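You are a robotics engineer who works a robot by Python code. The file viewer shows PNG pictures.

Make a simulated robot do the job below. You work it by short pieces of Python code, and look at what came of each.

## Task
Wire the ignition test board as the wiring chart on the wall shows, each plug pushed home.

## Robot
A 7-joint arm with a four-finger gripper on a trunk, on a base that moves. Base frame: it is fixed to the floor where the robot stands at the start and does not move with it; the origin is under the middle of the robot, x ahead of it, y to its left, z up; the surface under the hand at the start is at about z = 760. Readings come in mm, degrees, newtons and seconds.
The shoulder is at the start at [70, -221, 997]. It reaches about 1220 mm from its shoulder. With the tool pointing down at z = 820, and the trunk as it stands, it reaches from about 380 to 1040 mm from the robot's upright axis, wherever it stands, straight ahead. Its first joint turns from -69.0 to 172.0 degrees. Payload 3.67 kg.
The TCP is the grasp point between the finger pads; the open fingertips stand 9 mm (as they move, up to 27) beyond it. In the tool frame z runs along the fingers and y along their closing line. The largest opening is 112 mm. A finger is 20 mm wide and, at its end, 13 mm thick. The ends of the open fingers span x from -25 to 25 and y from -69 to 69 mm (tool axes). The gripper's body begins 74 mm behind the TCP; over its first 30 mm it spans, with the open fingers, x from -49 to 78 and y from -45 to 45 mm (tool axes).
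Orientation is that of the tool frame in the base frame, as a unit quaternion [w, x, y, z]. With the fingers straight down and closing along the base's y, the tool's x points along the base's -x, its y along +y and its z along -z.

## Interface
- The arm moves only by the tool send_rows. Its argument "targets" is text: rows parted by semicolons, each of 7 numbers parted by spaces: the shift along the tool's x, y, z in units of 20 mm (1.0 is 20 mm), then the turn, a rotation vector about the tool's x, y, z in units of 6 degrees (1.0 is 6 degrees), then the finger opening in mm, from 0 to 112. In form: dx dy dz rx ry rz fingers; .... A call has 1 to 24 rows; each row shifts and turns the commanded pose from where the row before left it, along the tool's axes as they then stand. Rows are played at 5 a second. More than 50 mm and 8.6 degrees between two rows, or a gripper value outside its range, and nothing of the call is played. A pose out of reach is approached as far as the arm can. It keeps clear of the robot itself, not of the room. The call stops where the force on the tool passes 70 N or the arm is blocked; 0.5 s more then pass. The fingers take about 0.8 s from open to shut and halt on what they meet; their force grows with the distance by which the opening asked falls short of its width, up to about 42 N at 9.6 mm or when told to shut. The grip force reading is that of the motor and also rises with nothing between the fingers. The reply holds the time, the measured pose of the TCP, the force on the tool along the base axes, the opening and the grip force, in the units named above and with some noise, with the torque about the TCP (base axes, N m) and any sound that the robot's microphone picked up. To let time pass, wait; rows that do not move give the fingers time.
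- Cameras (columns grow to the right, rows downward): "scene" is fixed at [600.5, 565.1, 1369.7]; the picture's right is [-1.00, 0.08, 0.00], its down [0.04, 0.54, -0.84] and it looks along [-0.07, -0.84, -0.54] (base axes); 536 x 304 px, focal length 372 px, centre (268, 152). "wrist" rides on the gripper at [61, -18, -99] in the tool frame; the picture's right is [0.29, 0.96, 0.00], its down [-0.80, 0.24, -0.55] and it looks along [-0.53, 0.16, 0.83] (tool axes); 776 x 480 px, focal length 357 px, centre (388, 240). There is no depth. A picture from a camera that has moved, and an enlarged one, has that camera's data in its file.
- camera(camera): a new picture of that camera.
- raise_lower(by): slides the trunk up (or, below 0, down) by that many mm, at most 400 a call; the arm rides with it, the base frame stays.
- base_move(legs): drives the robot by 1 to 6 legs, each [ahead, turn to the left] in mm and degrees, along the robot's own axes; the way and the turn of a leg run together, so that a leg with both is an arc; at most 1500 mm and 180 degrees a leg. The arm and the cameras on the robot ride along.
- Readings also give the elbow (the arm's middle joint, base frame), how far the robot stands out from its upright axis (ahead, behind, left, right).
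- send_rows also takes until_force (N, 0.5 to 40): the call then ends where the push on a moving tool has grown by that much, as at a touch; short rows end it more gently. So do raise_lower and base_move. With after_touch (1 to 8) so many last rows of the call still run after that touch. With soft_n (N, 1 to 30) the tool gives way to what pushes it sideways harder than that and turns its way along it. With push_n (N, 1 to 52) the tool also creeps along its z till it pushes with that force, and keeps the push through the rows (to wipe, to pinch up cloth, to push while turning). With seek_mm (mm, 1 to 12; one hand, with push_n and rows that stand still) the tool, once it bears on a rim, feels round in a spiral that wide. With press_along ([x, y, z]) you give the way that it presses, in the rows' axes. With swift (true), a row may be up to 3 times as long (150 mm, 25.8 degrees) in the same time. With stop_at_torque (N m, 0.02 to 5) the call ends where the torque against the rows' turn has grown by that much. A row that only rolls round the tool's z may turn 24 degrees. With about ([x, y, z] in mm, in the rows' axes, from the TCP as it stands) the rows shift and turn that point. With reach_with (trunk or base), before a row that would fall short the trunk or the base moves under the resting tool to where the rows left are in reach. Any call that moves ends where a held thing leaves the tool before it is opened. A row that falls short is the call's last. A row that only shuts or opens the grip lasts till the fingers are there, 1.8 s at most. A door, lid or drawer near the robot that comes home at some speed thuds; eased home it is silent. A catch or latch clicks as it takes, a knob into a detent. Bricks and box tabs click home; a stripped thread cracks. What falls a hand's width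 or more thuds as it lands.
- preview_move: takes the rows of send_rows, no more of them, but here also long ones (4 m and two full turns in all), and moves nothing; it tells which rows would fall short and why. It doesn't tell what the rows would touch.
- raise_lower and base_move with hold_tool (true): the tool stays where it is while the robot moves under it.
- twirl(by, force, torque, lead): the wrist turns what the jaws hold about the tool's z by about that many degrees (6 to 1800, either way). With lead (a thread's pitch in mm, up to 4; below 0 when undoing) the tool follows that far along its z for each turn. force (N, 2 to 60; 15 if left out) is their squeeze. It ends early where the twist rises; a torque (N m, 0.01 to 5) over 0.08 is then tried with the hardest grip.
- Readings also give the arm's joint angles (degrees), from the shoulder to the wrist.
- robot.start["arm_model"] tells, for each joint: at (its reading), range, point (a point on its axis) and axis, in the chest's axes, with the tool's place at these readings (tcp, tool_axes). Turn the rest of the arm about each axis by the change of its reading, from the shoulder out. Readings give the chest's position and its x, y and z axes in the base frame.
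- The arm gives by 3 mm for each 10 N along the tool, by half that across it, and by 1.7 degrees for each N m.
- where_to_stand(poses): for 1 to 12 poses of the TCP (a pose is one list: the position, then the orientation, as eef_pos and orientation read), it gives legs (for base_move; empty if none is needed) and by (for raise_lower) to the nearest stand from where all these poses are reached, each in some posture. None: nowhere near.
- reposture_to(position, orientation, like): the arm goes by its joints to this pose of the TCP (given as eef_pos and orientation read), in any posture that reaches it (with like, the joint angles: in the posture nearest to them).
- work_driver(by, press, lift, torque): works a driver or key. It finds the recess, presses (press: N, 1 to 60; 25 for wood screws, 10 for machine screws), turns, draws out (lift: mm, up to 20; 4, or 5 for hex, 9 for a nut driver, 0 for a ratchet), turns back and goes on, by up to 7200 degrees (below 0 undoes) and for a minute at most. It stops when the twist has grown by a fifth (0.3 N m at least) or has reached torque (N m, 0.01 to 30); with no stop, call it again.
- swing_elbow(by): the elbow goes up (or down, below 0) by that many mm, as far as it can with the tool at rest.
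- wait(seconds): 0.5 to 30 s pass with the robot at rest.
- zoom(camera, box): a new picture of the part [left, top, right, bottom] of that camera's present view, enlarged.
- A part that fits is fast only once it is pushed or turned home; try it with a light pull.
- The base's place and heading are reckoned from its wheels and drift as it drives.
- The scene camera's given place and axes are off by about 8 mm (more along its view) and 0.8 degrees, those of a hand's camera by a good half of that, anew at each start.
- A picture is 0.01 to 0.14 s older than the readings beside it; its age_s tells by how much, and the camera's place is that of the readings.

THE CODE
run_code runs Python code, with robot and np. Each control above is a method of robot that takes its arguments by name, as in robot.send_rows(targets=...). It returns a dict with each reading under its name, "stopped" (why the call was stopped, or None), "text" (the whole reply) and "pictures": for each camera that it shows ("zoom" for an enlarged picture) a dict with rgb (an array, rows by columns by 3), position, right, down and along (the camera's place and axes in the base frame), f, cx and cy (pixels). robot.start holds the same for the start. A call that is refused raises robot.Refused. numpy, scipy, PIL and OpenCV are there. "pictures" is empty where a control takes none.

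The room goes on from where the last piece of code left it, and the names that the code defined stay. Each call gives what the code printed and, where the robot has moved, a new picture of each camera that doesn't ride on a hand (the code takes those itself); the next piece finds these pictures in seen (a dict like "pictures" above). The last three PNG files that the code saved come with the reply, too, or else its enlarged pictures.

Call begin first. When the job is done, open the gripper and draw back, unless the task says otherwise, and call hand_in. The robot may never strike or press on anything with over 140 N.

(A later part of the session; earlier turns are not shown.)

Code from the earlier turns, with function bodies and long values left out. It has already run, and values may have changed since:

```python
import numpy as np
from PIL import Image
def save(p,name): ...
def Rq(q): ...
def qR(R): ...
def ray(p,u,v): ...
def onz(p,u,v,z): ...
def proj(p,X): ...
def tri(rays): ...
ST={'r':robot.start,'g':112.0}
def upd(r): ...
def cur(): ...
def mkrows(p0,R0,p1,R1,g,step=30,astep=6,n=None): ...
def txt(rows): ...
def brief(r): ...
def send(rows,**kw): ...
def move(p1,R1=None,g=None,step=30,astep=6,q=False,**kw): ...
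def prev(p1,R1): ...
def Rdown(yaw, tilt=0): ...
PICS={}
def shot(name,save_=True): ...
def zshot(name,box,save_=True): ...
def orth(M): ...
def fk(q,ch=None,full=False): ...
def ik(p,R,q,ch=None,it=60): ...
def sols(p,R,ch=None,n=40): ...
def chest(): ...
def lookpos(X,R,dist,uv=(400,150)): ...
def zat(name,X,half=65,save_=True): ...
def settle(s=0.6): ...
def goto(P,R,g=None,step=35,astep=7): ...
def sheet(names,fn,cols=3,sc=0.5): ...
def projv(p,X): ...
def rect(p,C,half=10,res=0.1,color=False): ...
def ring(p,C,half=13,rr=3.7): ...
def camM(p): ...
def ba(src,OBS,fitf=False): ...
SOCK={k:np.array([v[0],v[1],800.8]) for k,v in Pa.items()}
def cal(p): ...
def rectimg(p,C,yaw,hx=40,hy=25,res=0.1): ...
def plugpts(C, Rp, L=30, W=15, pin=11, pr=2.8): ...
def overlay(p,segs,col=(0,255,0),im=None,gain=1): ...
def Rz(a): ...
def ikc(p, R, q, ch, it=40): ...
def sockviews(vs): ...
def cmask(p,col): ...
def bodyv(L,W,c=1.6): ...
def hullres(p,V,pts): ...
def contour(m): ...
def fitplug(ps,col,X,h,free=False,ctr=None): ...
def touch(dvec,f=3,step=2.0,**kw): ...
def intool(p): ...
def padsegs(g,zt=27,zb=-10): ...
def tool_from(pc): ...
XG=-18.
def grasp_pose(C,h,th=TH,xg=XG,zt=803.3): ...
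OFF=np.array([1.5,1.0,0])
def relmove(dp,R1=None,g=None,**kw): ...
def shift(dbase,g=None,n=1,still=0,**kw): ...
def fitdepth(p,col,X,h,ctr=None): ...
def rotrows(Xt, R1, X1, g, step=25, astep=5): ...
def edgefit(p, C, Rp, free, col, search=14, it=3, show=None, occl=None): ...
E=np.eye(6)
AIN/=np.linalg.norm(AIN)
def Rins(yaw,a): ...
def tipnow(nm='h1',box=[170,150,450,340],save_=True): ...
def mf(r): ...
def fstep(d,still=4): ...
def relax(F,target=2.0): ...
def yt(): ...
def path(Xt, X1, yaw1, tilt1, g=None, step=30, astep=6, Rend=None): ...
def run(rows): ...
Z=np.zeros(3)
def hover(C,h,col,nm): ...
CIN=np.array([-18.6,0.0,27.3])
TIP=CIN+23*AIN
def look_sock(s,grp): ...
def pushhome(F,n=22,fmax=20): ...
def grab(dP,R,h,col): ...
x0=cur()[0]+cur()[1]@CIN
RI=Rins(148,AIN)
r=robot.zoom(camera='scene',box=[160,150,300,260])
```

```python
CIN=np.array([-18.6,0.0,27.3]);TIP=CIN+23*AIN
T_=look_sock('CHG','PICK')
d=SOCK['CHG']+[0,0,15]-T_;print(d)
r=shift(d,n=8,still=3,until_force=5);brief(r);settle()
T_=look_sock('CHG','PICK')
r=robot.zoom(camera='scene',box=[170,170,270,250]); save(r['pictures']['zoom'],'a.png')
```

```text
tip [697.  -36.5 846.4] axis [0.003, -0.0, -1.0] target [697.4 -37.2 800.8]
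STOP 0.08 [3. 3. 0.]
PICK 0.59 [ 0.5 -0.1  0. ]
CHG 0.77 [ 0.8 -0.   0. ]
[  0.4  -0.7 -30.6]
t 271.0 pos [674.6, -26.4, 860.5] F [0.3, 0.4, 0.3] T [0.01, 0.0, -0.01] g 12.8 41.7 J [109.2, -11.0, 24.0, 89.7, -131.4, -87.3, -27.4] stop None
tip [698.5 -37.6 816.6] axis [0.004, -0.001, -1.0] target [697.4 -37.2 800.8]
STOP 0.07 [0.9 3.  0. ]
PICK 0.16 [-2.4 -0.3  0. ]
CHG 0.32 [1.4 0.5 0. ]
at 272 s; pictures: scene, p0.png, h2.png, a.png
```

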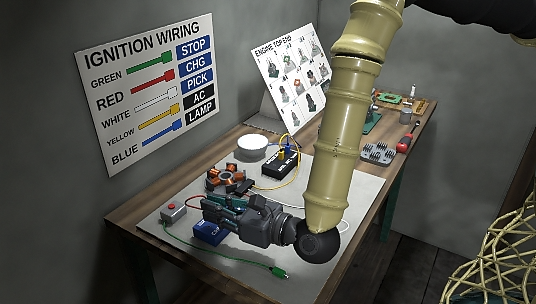

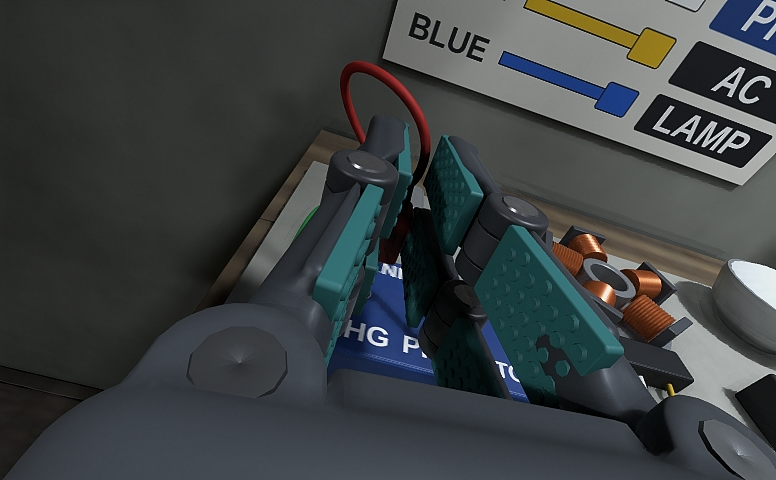

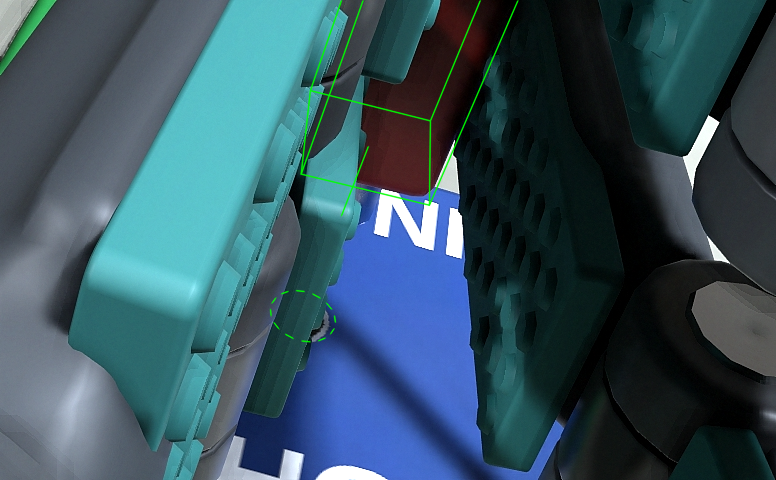

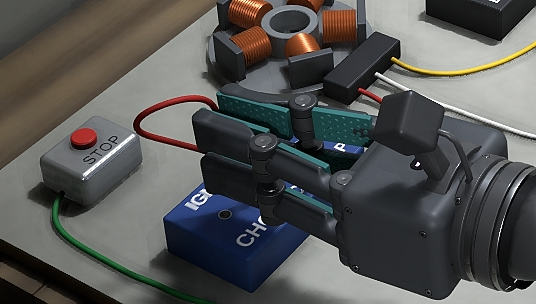

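```python
def enter(dxy,dz):
    r=shift([dxy[0],dxy[1],dz],n=3,still=2,until_force=4)
    r=touch([0,0,-12],3.5,step=0.8);r=settle(0.5)
    F=fstep([0,0,0]);z0=cur()[0][2]
    for i in range(3): F=fstep([*np.clip(F[:2]*0.11,-.45,.45),-1.0],still=3)
    print('tip by reading',cur()[0]+cur()[1]@TIP);return F
F=enter([0.3,0.4],-10)
T_=look_sock('CHG','PICK')
```

```text
t 276.2 pos [675.7, -25.8, 842.0] F [2.8, -0.6, -0.2] T [0.0, -0.13, 0.02] g 12.8 41.8 J [107.6, -11.3, 23.4, 88.5, -131.9, -87.4, -26.8] stop stopped in row 15: the force on the tool changed by as much as was asked; the commanded pose now lies on the row's line, as far along as the tool got
[0, 0, 0] pos [675.7, -25.5, 841.9] F [2.2, -1.6, 1.0] T [-0.09, -0.09, 0.01] g 12.8  
[0.24, -0.17, -1.0] pos [675.6, -26.2, 840.9] F [2.0, -0.7, 2.5] T [-0.01, -0.13, 0.0] g 12.8  
[0.22, -0.07, -1.0] pos [675.5, -26.1, 840.3] F [1.2, -0.7, 3.1] T [-0.06, -0.09, 0.0] g 12.8  
[0.13, -0.08, -1.0] pos [676.3, -25.4, 838.6] F [0.3, -0.4, 5.0] T [-0.11, -0.09, -0.01] g 12.8  
tip by reading [698.4 -39.3 795.2]
tip [700.2 -40.2 795.3] axis [0.005, -0.006, -1.0] target [697.4 -37.2 800.8]
STOP 0.19 [-1.2 -2.9  0. ]
PICK 0.08 [-1.3  2.7  0. ]
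CHG 0.14 [-1.2 -3.   0. ]
at 281 s; pictures: scene, p0.png, h2.png
```

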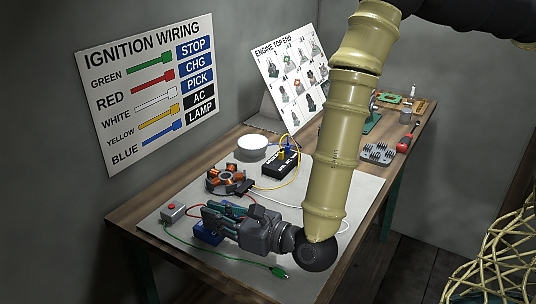

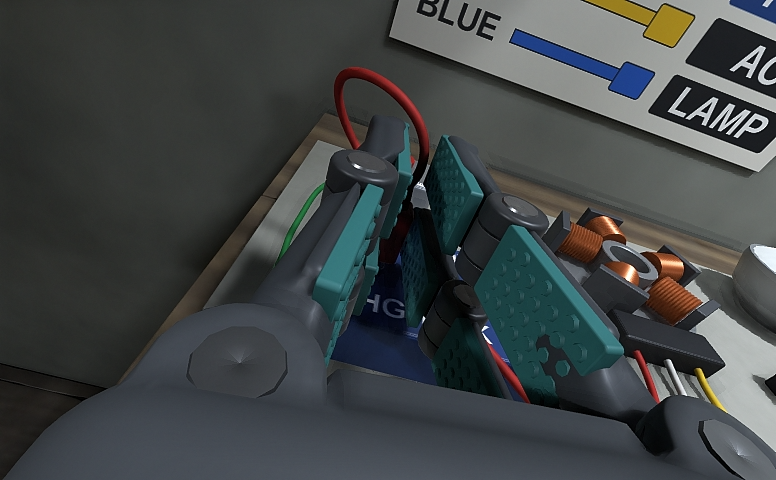

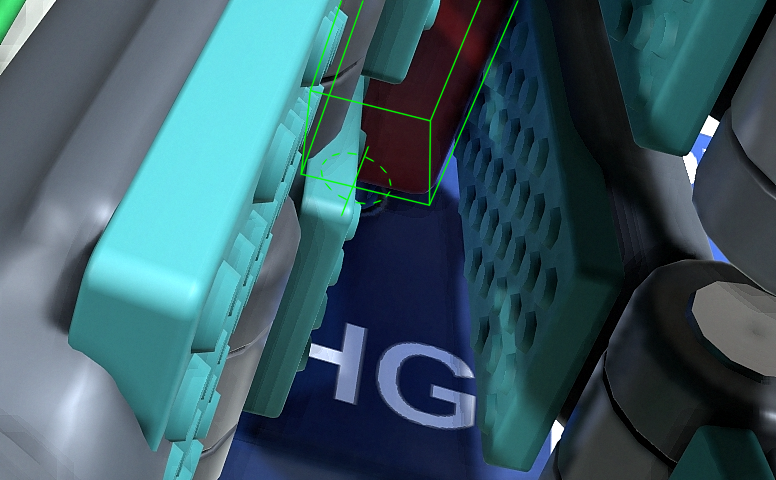

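```python
F=pushhome(F)
p,T_=tipnow('h2',[320,210,450,310])
r=robot.zoom(camera='scene',box=[170,180,270,255]); save(r['pictures']['zoom'],'a.png')
```

```text
[0.03, -0.04, -1.0] pos [676.2, -25.4, 838.2] F [2.4, -0.5, 5.4] T [-0.1, -0.22, 0.0] g 12.8  
[0.27, -0.06, -1.0] pos [676.9, -27.0, 838.1] F [2.5, 0.0, 7.4] T [-0.09, -0.24, 0.03] g 12.8  
[0.27, 0.0, -1.0] pos [677.0, -27.0, 837.8] F [0.3, -0.8, 8.6] T [-0.14, -0.14, 0.03] g 12.8  
[0.04, -0.08, -1.0] pos [677.0, -27.0, 837.8] F [0.3, -0.5, 8.3] T [-0.11, -0.18, 0.03] g 12.8  
[0.03, -0.06, -1.0] pos [676.0, -25.8, 836.3] F [-0.4, -0.7, 11.6] T [-0.16, -0.18, -0.01] g 12.8  
[-0.04, -0.08, -1.0] pos [676.0, -25.7, 834.3] F [0.3, -0.6, 8.8] T [-0.15, -0.21, -0.03] g 12.8  
[0.03, -0.07, -1.0] pos [676.0, -26.9, 834.0] F [-0.2, -0.4, 8.8] T [-0.12, -0.17, -0.02] g 12.8  ['heard: snap']
[-0.02, -0.05, -1.0] pos [676.5, -26.0, 833.2] F [0.1, 1.4, 9.1] T [-0.08, -0.2, 0.06] g 12.8  
[0.01, 0.16, -1.0] pos [676.4, -26.0, 833.0] F [1.6, 0.6, 12.6] T [-0.11, -0.29, 0.01] g 12.8  
[0.17, 0.06, -1.0] pos [676.4, -25.9, 832.9] F [-0.2, 0.0, 15.1] T [-0.17, -0.23, -0.01] g 12.8  
[-0.02, 0.0, -1.0] pos [676.4, -25.9, 832.9] F [-0.5, -0.2, 15.5] T [-0.17, -0.21, 0.02] g 12.8  
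[-0.06, -0.03, -1.0] pos [676.3, -25.8, 832.9] F [-1.2, -0.1, 18.0] T [-0.17, -0.26, -0.01] g 12.8  
snap True
tip [699.9 -39.1 789.6] axis [0.014, -0.011, -1.0] by reading [698.8 -39.8 789.8]
at 291 s; pictures: scene, h2.png, a.png
```

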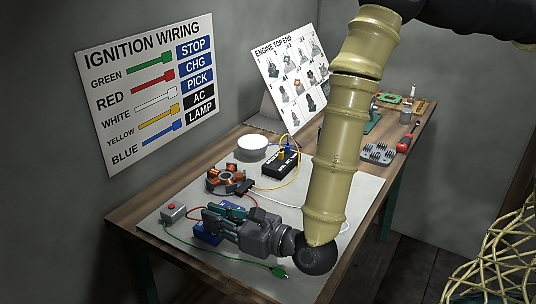

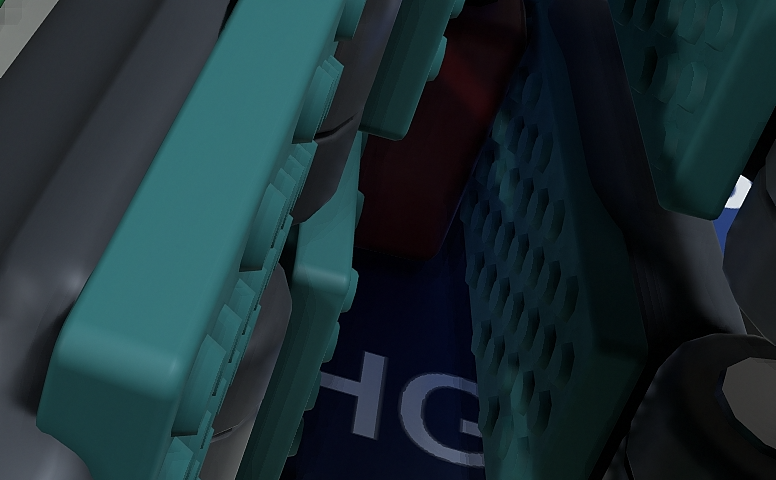

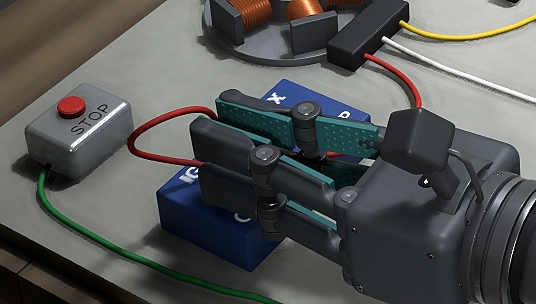

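```python
def release(F):
    F=relax(F)
    r=shift([0,0,0],g=20,still=4);brief(r)
    tz=cur()[1][:,2]
    r=shift(-tz*25+[0,0,1],n=5,still=1,until_force=4);brief(r)
    r=shift(-tz*50+[0,0,8],n=7,still=2,until_force=4);brief(r)
release(F)
r=robot.zoom(camera='scene',box=[160,160,300,260]); save(r['pictures']['zoom'],'a.png')
shot('p0');
```

```text
[-0.1, -0.01, 4.0] pos [676.6, -26.0, 833.1] F [0.0, -0.7, 8.2] T [-0.06, -0.16, -0.02] g 12.8  
[0.0, -0.06, 1.88] pos [676.6, -26.0, 833.1] F [2.6, -0.3, 5.3] T [-0.04, -0.17, 0.0] g 12.8  
[0.21, -0.02, 0.99] pos [676.7, -26.1, 833.2] F [0.9, -0.2, 3.5] T [0.01, -0.06, 0.01] g 12.8  
t 295.6 pos [676.3, -25.8, 833.2] F [0.8, -0.1, -0.4] T [-0.01, 0.0, -0.01] g 20.1 0.0 J [106.8, -12.0, 22.6, 87.8, -131.5, -87.0, -26.6] stop None
t 297.0 pos [655.4, -13.2, 836.5] F [-0.3, 0.6, -0.6] T [0.02, 0.01, 0.02] g 20.1 0.0 J [107.8, -12.6, 23.9, 90.2, -130.6, -89.1, -26.0] stop None
t 299.6 pos [613.8, 14.2, 847.1] F [0.3, 0.1, 0.2] T [-0.02, 0.05, -0.01] g 20.1 0.1 J [109.0, -14.2, 26.7, 94.3, -128.5, -93.2, -24.6] stop None
at 300 s; pictures: scene, a.png, p0.png
```

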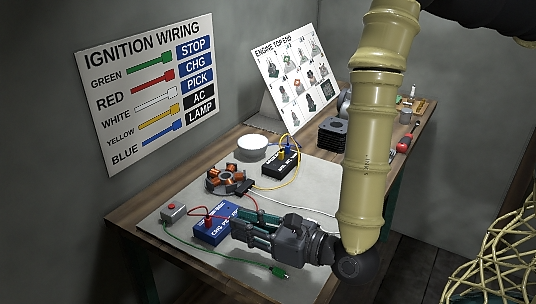

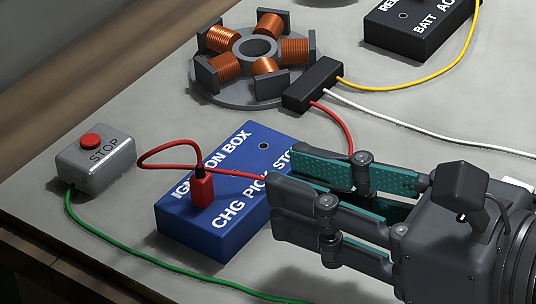

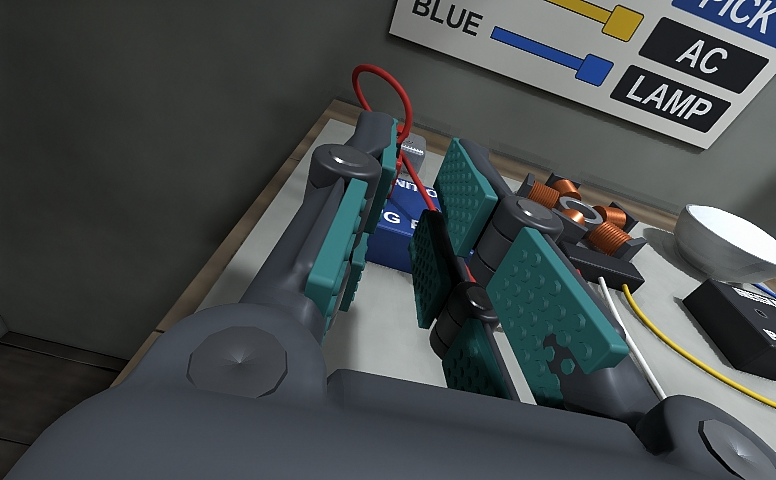

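```python
r=shift([0,0,70],n=6,still=1,until_force=4);brief(r)
run(path(Z,np.array([610,-10,950.]),146,45,g=112))
r=upd(robot.swing_elbow(by=-60));brief(r)
R=Rdown(140,30);P=lookpos(SOCK['PICK']+[-15,0,0],R,290,(410,150));print(P)
run(path(Z,P,140,30))
shot('p0');zat('v1',SOCK['PICK']+[-15,0,0],half=105)
r=robot.zoom(camera='scene',box=[160,160,300,260]); save(r['pictures']['zoom'],'a.png')
```

```text
t 302.8 pos [613.0, 12.2, 916.8] F [-0.2, -0.3, -0.1] T [-0.02, 0.01, 0.01] g 20.1 0.1 J [116.2, -12.7, 29.1, 98.6, -126.6, -92.1, -27.1] stop None
t 306.0 pos [609.7, -9.6, 950.6] F [0.6, 0.2, -0.8] T [0.0, -0.02, -0.03] g 111.6 0.1 J [122.2, 6.6, 43.7, 100.4, -104.5, -69.0, -52.7] stop None
   elbow [307.8, -257.0, 1406.6]
t 307.1 pos [609.0, -8.8, 949.5] F [-0.6, 0.1, 0.1] T [-0.02, 0.0, -0.04] g 111.6 0.1 J [113.8, 13.5, 55.1, 100.2, -112.1, -80.0, -56.5] stop None
[630.3  -7.  964.4]
t 308.8 pos [632.1, -8.9, 964.6] F [0.1, 0.7, 0.4] T [-0.01, -0.01, 0.02] g 111.6 0.0 J [111.6, 16.1, 60.9, 91.5, -97.7, -78.7, -65.5] stop None
   elbow [333.6, -337.3, 1323.5]
at 309 s; pictures: scene, p0.png, v1.png, a.png
```

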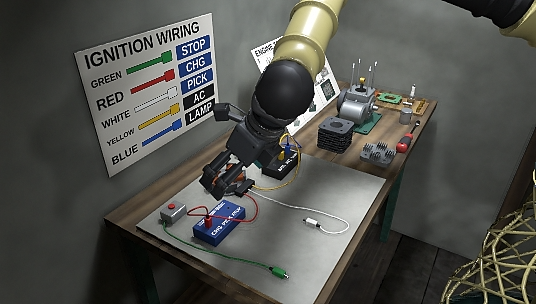

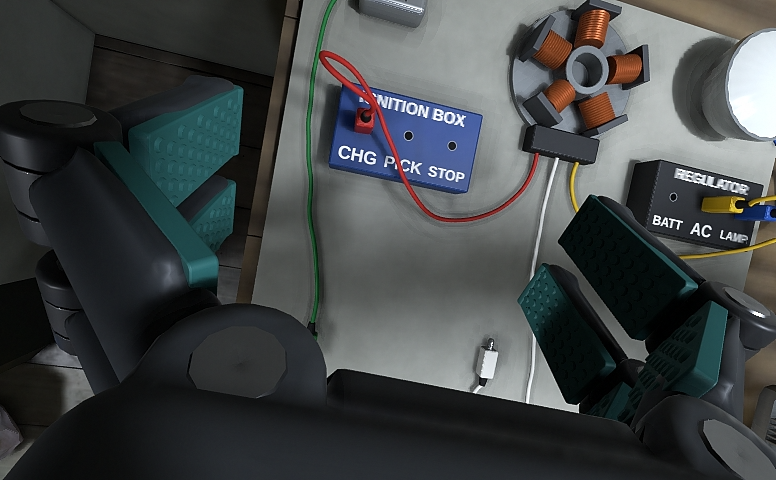

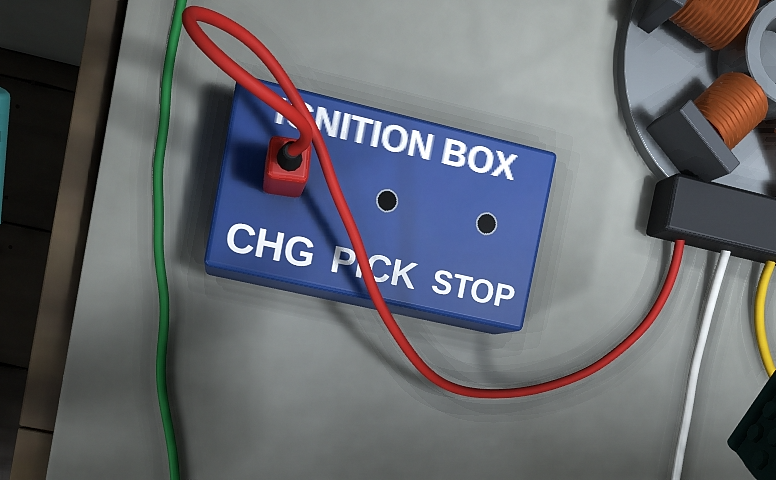

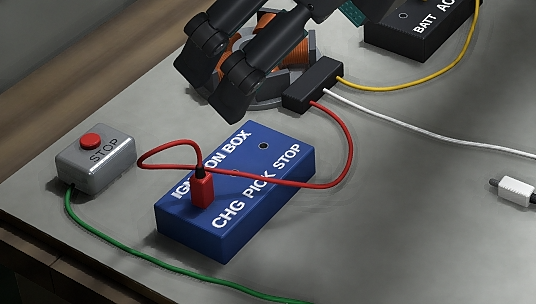

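```python
p=cal(PICS['p0']);A=onz(p,484,382,777.3);B=onz(p,492,339,777.3);print(A,B,np.degrees(np.arctan2(*(B-A)[1::-1])))
hw=np.degrees(np.arctan2(*(B-A)[1::-1]));X=B-23*Rz(hw)[:,0];print(X)
run(path(Z,np.array([520,-30,940.]),80,0,g=60))
P,R,zz=grasp_pose(X,hw,4,XG,802.2)
run(path(Z,P+[0,0,70],hw,-4))
p=cal(zat('y1',X,half=40));Image.fromarray(overlay(p,plugpts(X,Rz(hw),26,13,10))).save('y1.png')
shot('p0');
```

```text
[446.  -45.2 777.3] [480.2 -68.6 777.3] -34.37271746144964
[461.3 -55.6 777.3]
t 312.2 pos [518.9, -29.8, 939.7] F [-0.4, -0.2, 0.4] T [0.01, 0.01, 0.0] g 60.1 0.0 J [108.0, 28.7, 67.5, 100.9, -76.7, -74.4, -12.6] stop None
   elbow [306.7, -442.9, 1287.0]
t 317.8 pos [445.1, -43.4, 870.9] F [0.1, 0.1, 0.4] T [0.0, 0.02, 0.02] g 60.1 0.0 J [111.9, 28.3, 56.5, 113.0, -83.6, -63.9, 112.7] stop None
   elbow [301.3, -444.0, 1308.6]
at 318 s; pictures: scene, y1.png, p0.png
```

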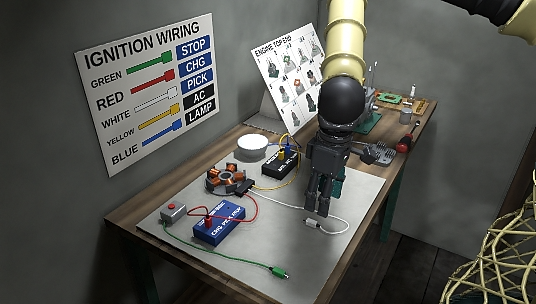

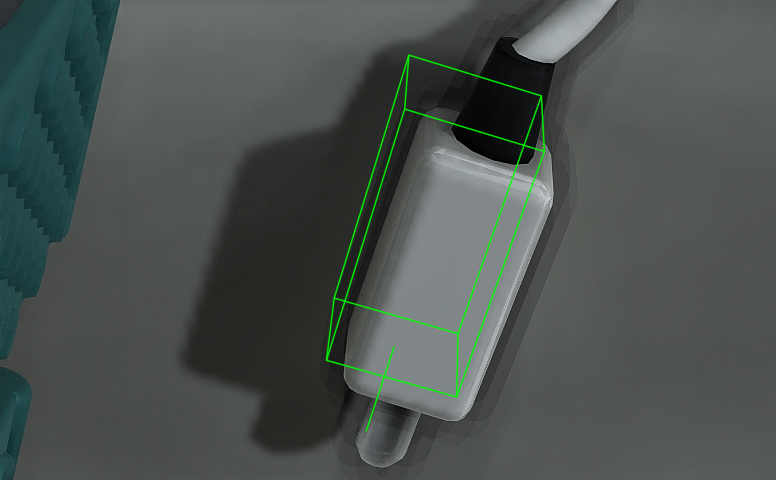

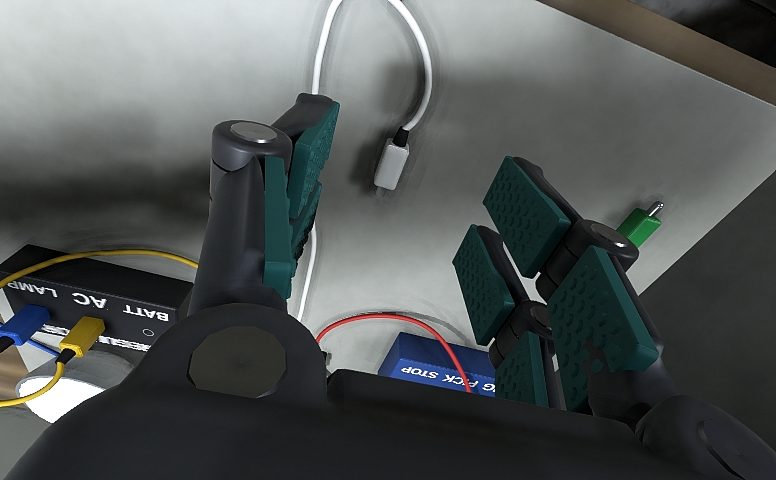

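```python
X2=onz(p,447,265,777.3)
C,Rp=edgefit(p,X2,Rz(hw-3),E[[0,1,5]],'white',search=14,it=4,show='y1.png');h=np.degrees(np.arctan2(Rp[1,0],Rp[0,0]));print(C,h)
C,h,dP,R=hover(C,h,'white','y2')
```

```text
edgefit [0.26, 0.01, 1.31] n 192 med 0.03
[465.4 -55.6 777.3] -36.0633166012571
t 319.3 pos [447.5, -44.3, 827.4] F [-0.8, -0.4, -0.5] T [-0.04, 0.03, 0.0] g 43.9 0.1 J [109.0, 27.4, 54.6, 111.8, -86.5, -61.1, 115.3] stop None
edgefit [0.63, 0.94, -0.22] n 159 med 0.5
plug [466.4 -55.2 777.3] -36.279397329795984 needed [  0.2  -0.4 -26.4]
at 319 s; pictures: scene, y1.png, y2.png, p0.png
```

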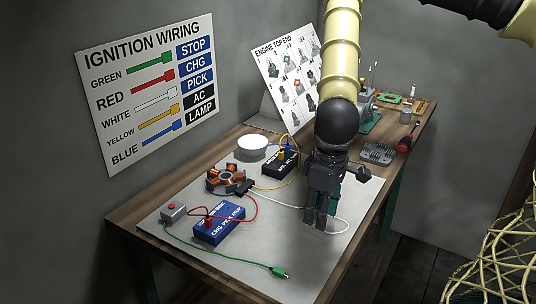

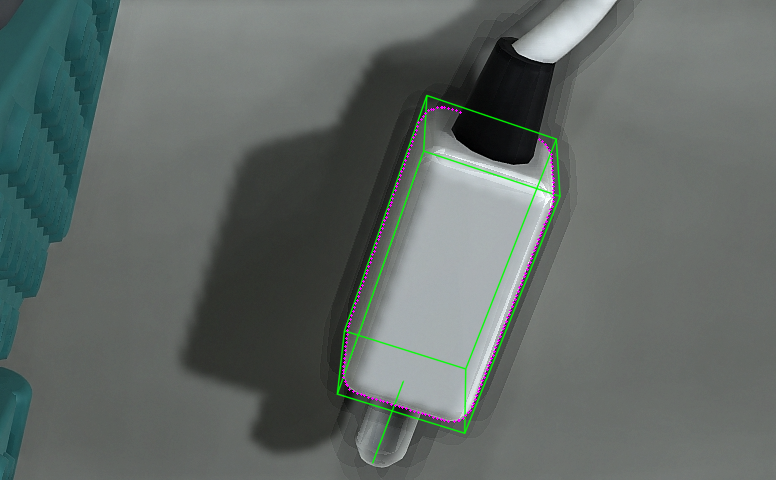

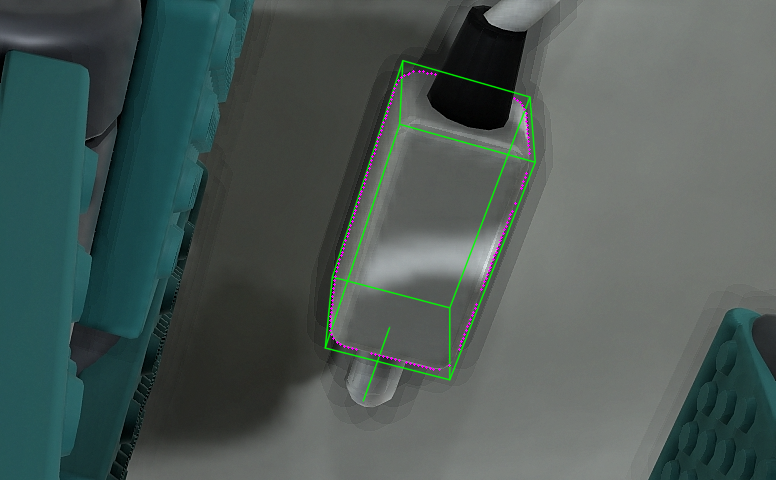

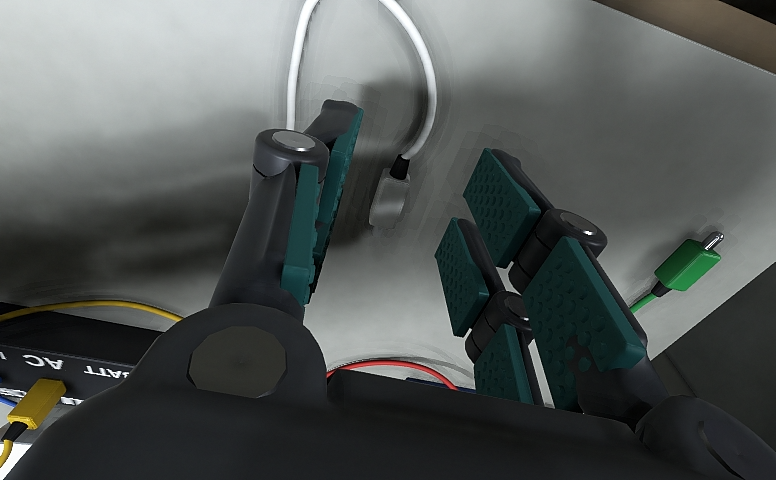

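```python
def grab(dP,R,h,col,g=24,up=1.1):
    r=relmove(dP+[0,0,13],R,g=g);brief(r)
    r=touch([0,0,-18],3);r=settle(0.5)
    if not 798.5<r['eef_pos'][2]<803.5: print('unexpected touch height',r['eef_pos']);shot('p0');return False
    r=shift([0,0,up],still=2)
    p=zshot('g0',[300,140,470,290],False);tp0,tR0=tool_from(cal(p))
    c,Rp=edgefit(intool(p),np.array([-18.4,0.6,27.3]),tR0.T@Rz(h),E[[0,1,5]],col,search=12,it=4,show='g0.png');print('in hand',c,np.round(Rp[:,0],3).tolist())
    ST['c0']=c;ST['Rp']=Rp
    r=shift([0,0,0],g=17,still=2);r=shift([0,0,0],g=0,still=4);brief(r)
    r=shift([0,0,12],n=3,still=2);brief(r)
    zshot('g1',[300,140,470,290]);return True
grab(dP,R,h,'white',g=28,up=1.3)
```

```text
t 320.6 pos [449.8, -44.0, 815.3] F [-0.9, 0.3, 0.7] T [0.02, 0.03, 0.01] g 27.9 0.1 J [108.5, 26.6, 53.7, 111.5, -87.5, -60.6, 116.1] stop None
t 322.9 pos [448.5, -44.7, 801.3] F [0.0, 0.7, 0.8] T [0.05, 0.04, 0.01] g 27.9 0.1 J [107.3, 26.4, 53.2, 111.1, -88.8, -59.9, 116.6] stop stopped in row 9: the force on the tool changed by as much as was asked; the commanded pose now lies on the row's line, as far along as the tool got
edgefit [-0.76, 0.96, -0.14] n 118 med 0.54
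in hand [-17.6   1.6  27.2] [-0.997, -0.003, 0.071]
t 326.5 pos [448.4, -45.8, 801.9] F [-1.0, 0.3, 0.4] T [-0.02, -0.01, -0.03] g 13.0 41.4 J [107.4, 26.4, 53.2, 111.1, -88.7, -59.9, 116.5] stop None
t 327.6 pos [448.4, -45.5, 813.7] F [0.1, -0.2, -0.5] T [-0.01, 0.02, -0.01] g 13.0 42.1 J [108.4, 26.5, 53.4, 111.4, -87.6, -60.3, 116.1] stop None
at 328 s; pictures: scene, g0.png, g1.png
```

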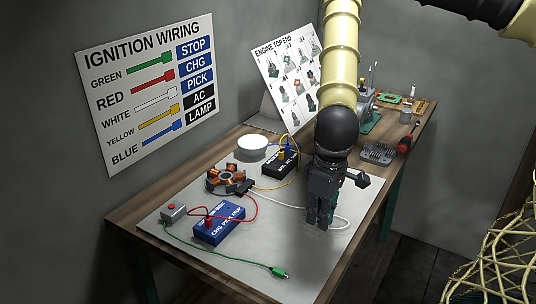

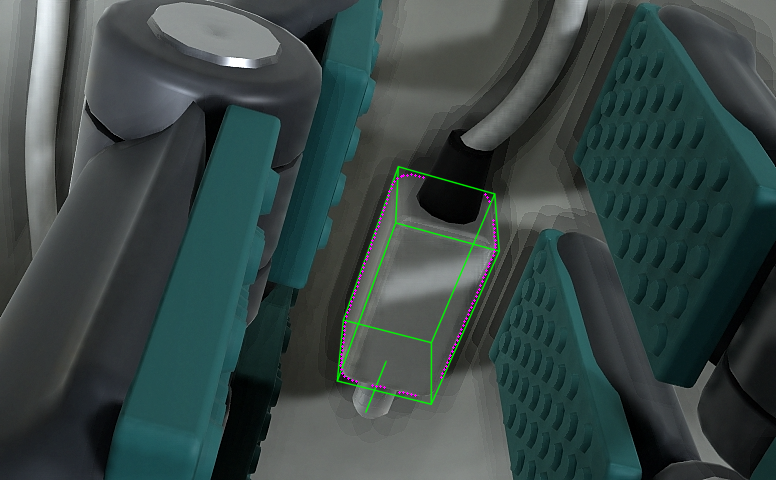

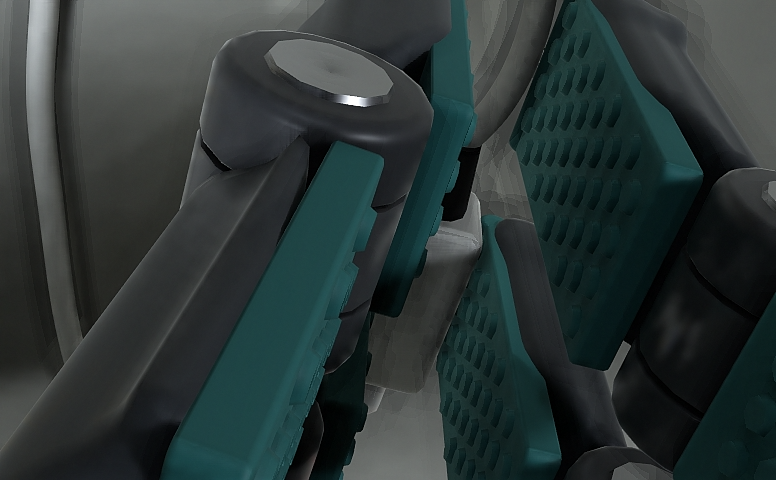

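```python
CIN=np.array([-17.6,0.0,27.0]);TIP=CIN+23*AIN+[0,0,-1.0]
x0=cur()[0]+cur()[1]@CIN
run(path(CIN,x0+[0,0,70],-36,-4))
run(path(CIN,np.array([480,-40,880.]),55,0))
run(path(CIN,np.array([500,-20,880.]),144,0))
r=robot.zoom(camera='scene',box=[170,130,400,290]); save(r['pictures']['zoom'],'a.png')
run(path(CIN,np.array([530,-15,885.]),147,45))
r=upd(robot.swing_elbow(by=50));brief(r);print(r['elbow'])
RI=Rins(148,AIN)
run(path(CIN,np.array([575,-10,890.]),148,86,Rend=RI))
r=robot.zoom(camera='scene',box=[150,130,380,280]); save(r['pictures']['zoom'],'b.png')
shot('p0');
```

```text
t 329.2 pos [447.3, -45.0, 883.3] F [-0.6, 0.6, 0.1] T [-0.03, -0.04, -0.02] g 13.0 41.7 J [113.4, 28.3, 56.1, 113.1, -82.4, -64.0, 113.4] stop None
   elbow [293.2, -441.1, 1323.2]
t 333.5 pos [470.1, -55.0, 906.9] F [0.1, -0.2, -0.1] T [0.03, 0.0, -0.02] g 13.0 41.8 J [109.5, 32.0, 63.0, 109.1, -79.3, -69.7, 16.7] stop None
   elbow [289.5, -471.4, 1288.9]
t 337.4 pos [515.4, -29.8, 907.3] F [0.2, 0.4, -0.1] T [0.02, 0.03, 0.0] g 13.0 41.8 J [104.4, 29.3, 68.7, 101.4, -80.2, -74.0, -75.6] stop None
   elbow [310.6, -445.2, 1256.3]
t 340.1 pos [522.5, -10.0, 915.7] F [-0.6, 0.1, -0.2] T [-0.01, -0.01, 0.02] g 13.0 41.6 J [113.0, 14.9, 55.2, 111.9, -115.4, -84.1, -47.0] stop None
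   elbow [329.5, -327.1, 1331.5]
t 341.1 pos [522.8, -10.5, 915.4] F [0.1, -0.1, -0.3] T [0.04, 0.01, 0.01] g 13.0 41.3 J [119.1, 10.1, 48.0, 111.9, -111.1, -76.5, -43.7] stop None
[314.2, -287.9, 1380.7]
t 343.7 pos [554.2, 4.2, 910.8] F [0.0, 0.5, -0.2] T [0.0, 0.01, 0.01] g 13.0 41.8 J [115.4, -9.3, 33.4, 106.4, -128.4, -100.2, -24.6] stop None
   elbow [327.4, -120.2, 1342.3]
at 344 s; pictures: scene, a.png, b.png, p0.png
```

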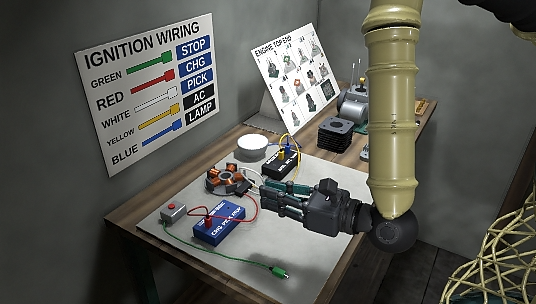

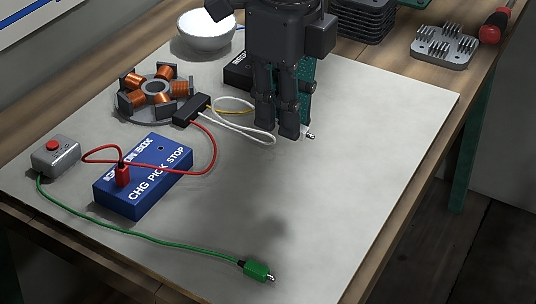

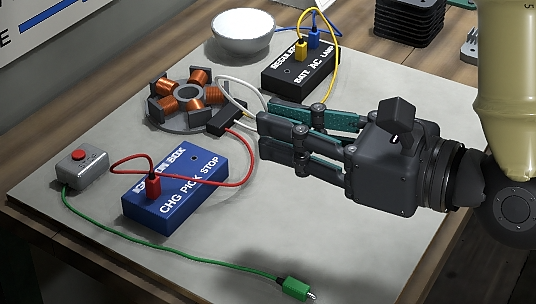

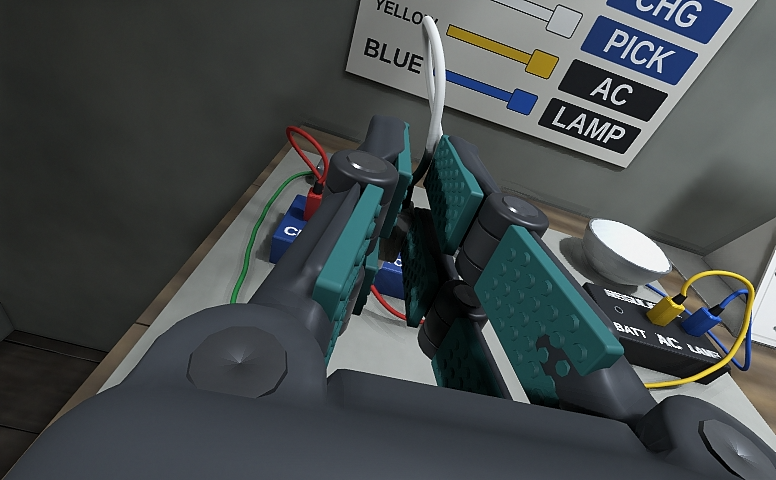

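```python
run(rotrows(TIP,RI,SOCK['PICK']+[0,0,45]-OFF,0,step=12))
T_=look_sock('PICK','PICK')
r=robot.zoom(camera='scene',box=[160,150,300,260]); save(r['pictures']['zoom'],'a.png')
```

```text
t 346.8 pos [653.7, -54.5, 887.7] F [0.0, 0.0, -0.4] T [-0.02, 0.0, 0.02] g 13.0 41.8 J [112.2, -5.5, 27.3, 96.5, -134.5, -90.3, -28.5] stop None
   elbow [342.3, -157.4, 1314.5]
tip [677.4 -67.3 845.4] axis [-0.006, 0.001, -1.0] target [676.3 -66.4 800.8]
STOP 0.6 [ 1.6 -0.8  0. ]
PICK 0.76 [ 2.1 -0.6  0. ]
CHG 0.13 [ 1.6 -1.7  0. ]
at 347 s; pictures: scene, p0.png, h2.png, a.png
```

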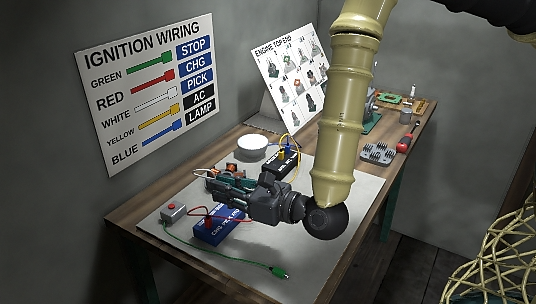

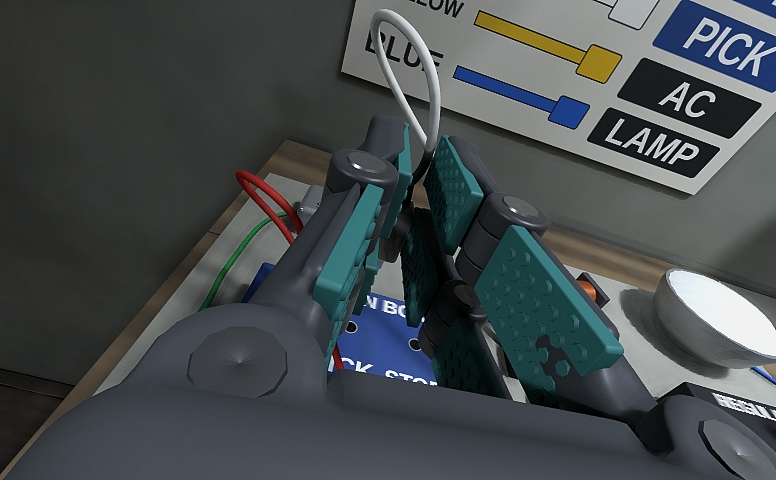

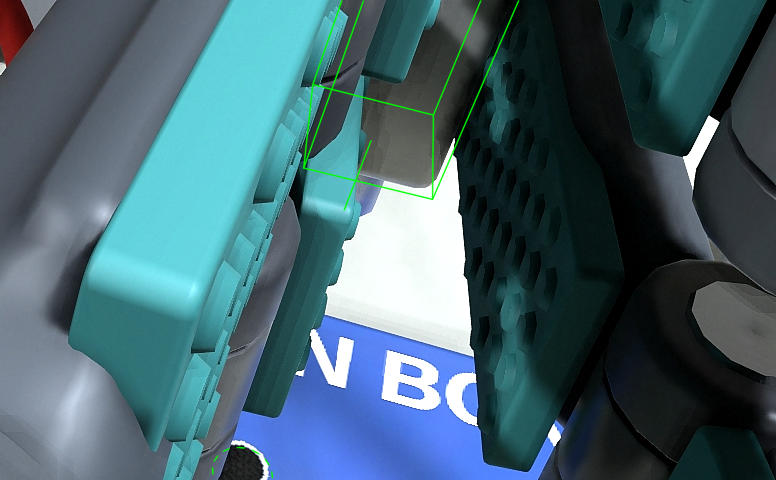

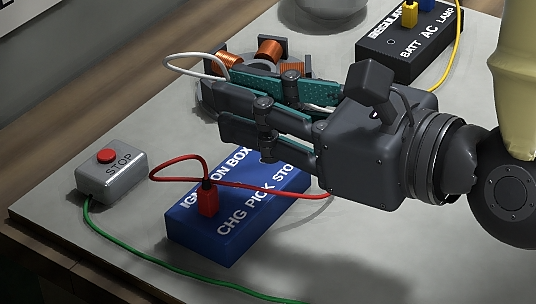

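```python
r=shift([0.3,-0.1,-30],n=8,still=3,until_force=4);brief(r);settle()
T_=look_sock('PICK','PICK')
r=robot.zoom(camera='scene',box=[170,160,280,245]); save(r['pictures']['zoom'],'a.png')
```

```text
t 349.1 pos [653.8, -55.6, 858.4] F [0.1, 0.2, -0.3] T [0.04, -0.01, 0.0] g 13.0 42.5 J [109.5, -6.2, 26.3, 94.8, -135.1, -90.6, -27.4] stop None
tip [677.  -67.4 815.6] axis [-0.005, 0.001, -1.0] target [676.3 -66.4 800.8]
STOP 0.11 [-0.8  0.4  0. ]
PICK 0.27 [ 1.5 -0.3  0. ]
CHG 0.14 [-2.2 -3.   0. ]
at 350 s; pictures: scene, p0.png, h2.png, a.png
```

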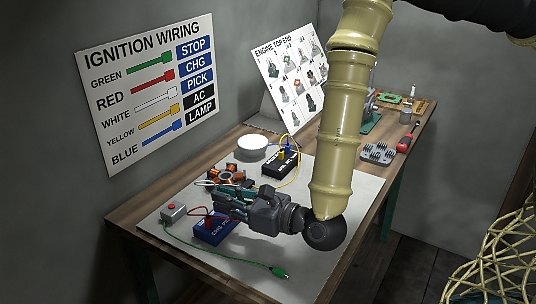

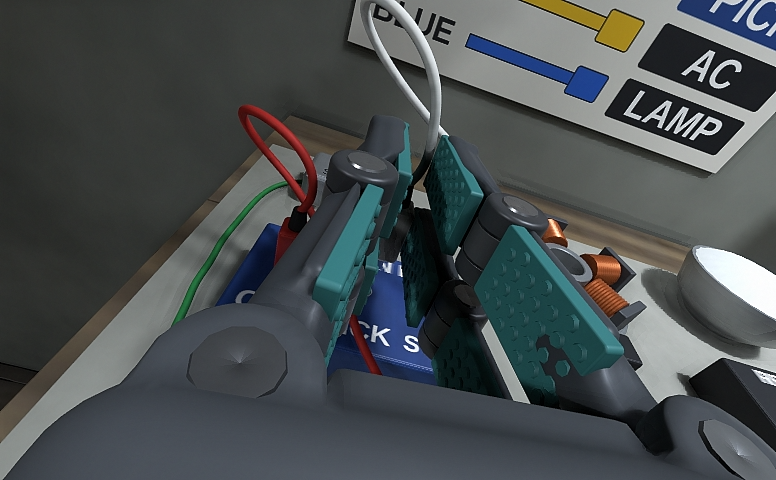

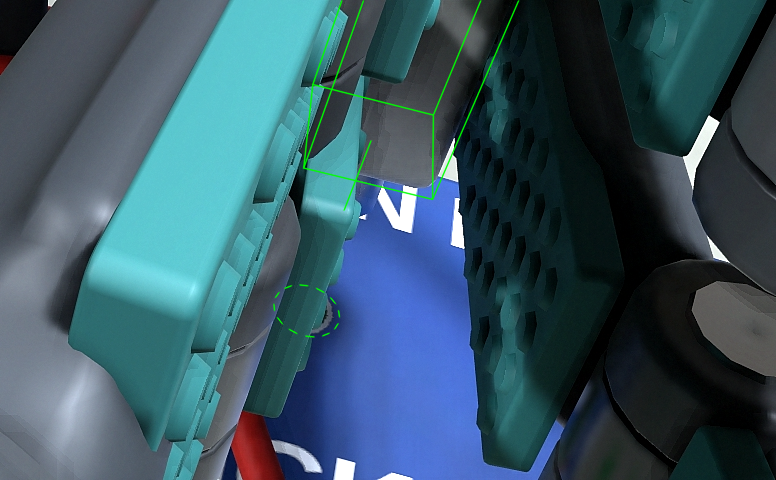

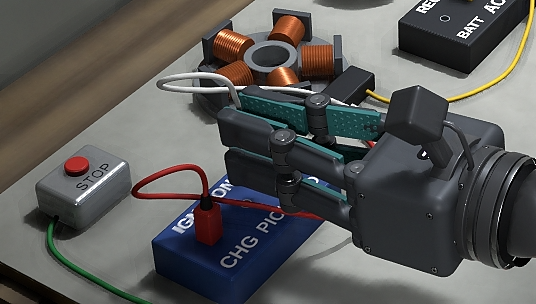

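```python
F=enter([0.5,0.1],-9)
T_=look_sock('PICK','PICK')
r=robot.zoom(camera='scene',box=[170,165,280,250]); save(r['pictures']['zoom'],'a.png')
```

```text
t 353.6 pos [655.0, -57.0, 842.9] F [-0.2, 0.1, -0.5] T [-0.01, 0.01, -0.01] g 13.0 41.3 J [107.7, -6.4, 25.9, 93.5, -135.8, -90.8, -26.8] stop stopped in row 11: the force on the tool changed by as much as was asked; the commanded pose now lies on the row's line, as far along as the tool got
[0, 0, 0] pos [654.5, -56.8, 842.7] F [-0.1, -0.3, -0.3] T [0.01, 0.0, 0.0] g 13.0  
[-0.02, -0.03, -1.0] pos [654.9, -54.9, 840.3] F [1.4, -0.6, 1.3] T [-0.06, -0.08, -0.02] g 13.0  
[0.16, -0.07, -1.0] pos [654.9, -54.9, 840.2] F [0.2, -0.2, 0.8] T [-0.03, -0.04, -0.02] g 13.0  
[0.02, -0.02, -1.0] pos [656.4, -55.2, 839.7] F [-0.5, 0.1, 2.5] T [-0.03, -0.06, 0.02] g 13.0  
tip by reading [677.2 -68.2 797.2]
tip [677.9 -66.5 797.7] axis [-0.0, 0.0, -1.0] target [676.3 -66.4 800.8]
STOP 0.08 [0.5 1.7 0. ]
PICK 0.19 [ 0.7 -3.   0. ]
CHG 0.15 [ 3.  -1.6  0. ]
at 358 s; pictures: scene, p0.png, h2.png, a.png
```

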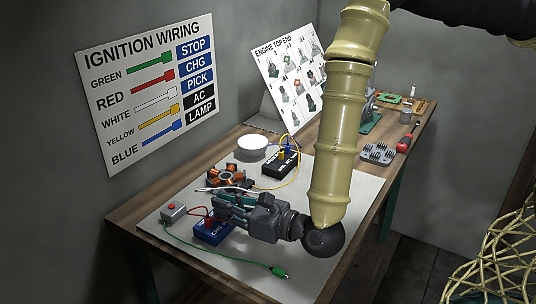

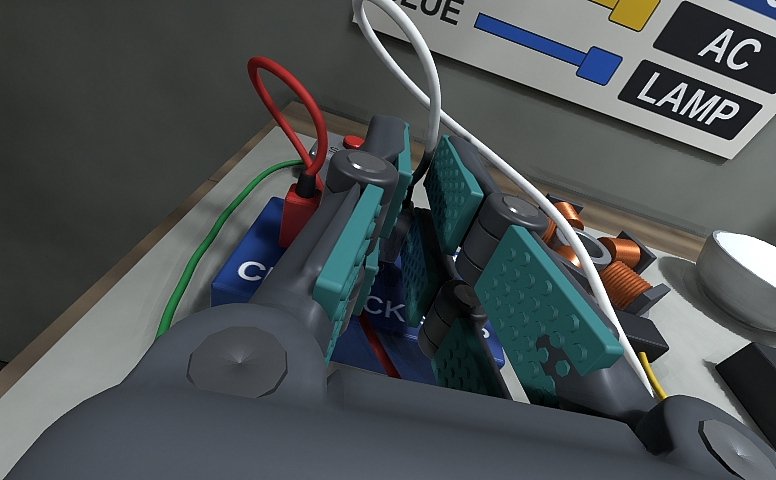

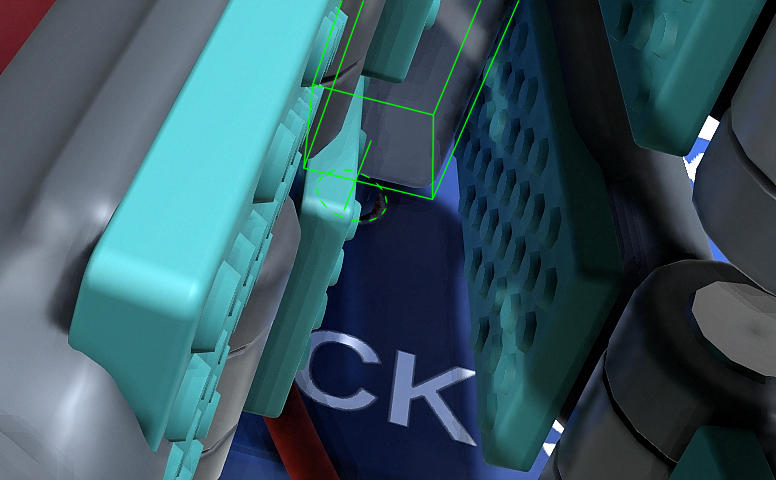

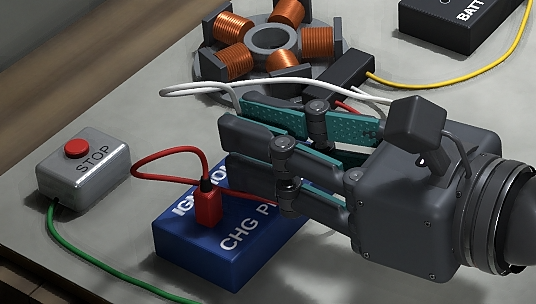

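```python
F=pushhome(F)
p,T_=tipnow('h2',[320,210,450,310])
r=robot.zoom(camera='scene',box=[170,165,280,250]); save(r['pictures']['zoom'],'a.png')
```

```text
[-0.05, 0.01, -1.0] pos [655.4, -56.0, 838.8] F [2.1, 0.0, 4.0] T [-0.06, -0.16, 0.02] g 13.0  
[0.23, 0.0, -1.0] pos [656.1, -54.8, 837.0] F [0.1, 0.4, 5.1] T [-0.01, -0.13, 0.05] g 13.0  
[0.01, 0.04, -1.0] pos [656.1, -54.8, 836.7] F [-0.5, 0.6, 6.2] T [-0.12, -0.09, 0.0] g 13.0  
[-0.06, 0.06, -1.0] pos [654.9, -55.3, 837.9] F [1.4, 0.1, 7.2] T [-0.09, -0.2, 0.01] g 13.0  
[0.16, 0.01, -1.0] pos [655.0, -55.2, 837.7] F [0.0, 0.3, 8.6] T [-0.09, -0.15, 0.02] g 13.0  
[0.0, 0.03, -1.0] pos [654.7, -55.8, 836.9] F [1.5, 0.3, 9.6] T [-0.1, -0.25, 0.01] g 13.0  
[0.16, 0.03, -1.0] pos [655.1, -55.1, 836.5] F [-0.0, 2.0, 12.1] T [-0.04, -0.24, 0.0] g 13.0  
[-0.01, 0.22, -1.0] pos [655.7, -55.1, 833.0] F [-0.5, 1.6, 9.1] T [-0.01, -0.19, 0.0] g 13.0  ['heard: snap']
[-0.06, 0.18, -1.0] pos [655.6, -55.0, 832.5] F [1.2, 0.7, 8.9] T [-0.1, -0.22, 0.04] g 13.0  
[0.14, 0.08, -1.0] pos [654.5, -57.2, 832.1] F [-1.3, -0.1, 10.1] T [-0.14, -0.2, 0.01] g 13.0  
[-0.14, -0.01, -1.0] pos [654.4, -57.3, 832.1] F [-1.2, 1.5, 11.9] T [-0.11, -0.22, 0.02] g 13.0  
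[-0.13, 0.16, -1.0] pos [654.4, -57.3, 832.1] F [-0.8, 2.1, 12.9] T [-0.13, -0.21, 0.0] g 13.0  
[-0.09, 0.23, -1.0] pos [654.3, -57.2, 832.0] F [0.6, 0.3, 14.9] T [-0.16, -0.29, -0.01] g 13.0  
[0.07, 0.03, -1.0] pos [654.3, -57.1, 831.9] F [-1.9, -0.1, 17.9] T [-0.25, -0.23, 0.02] g 13.0  
snap True
tip [677.8 -67.4 790. ] axis [0.011, -0.005, -1.0] by reading [675.5 -70.4 789.7]
at 371 s; pictures: scene, h2.png, a.png
```

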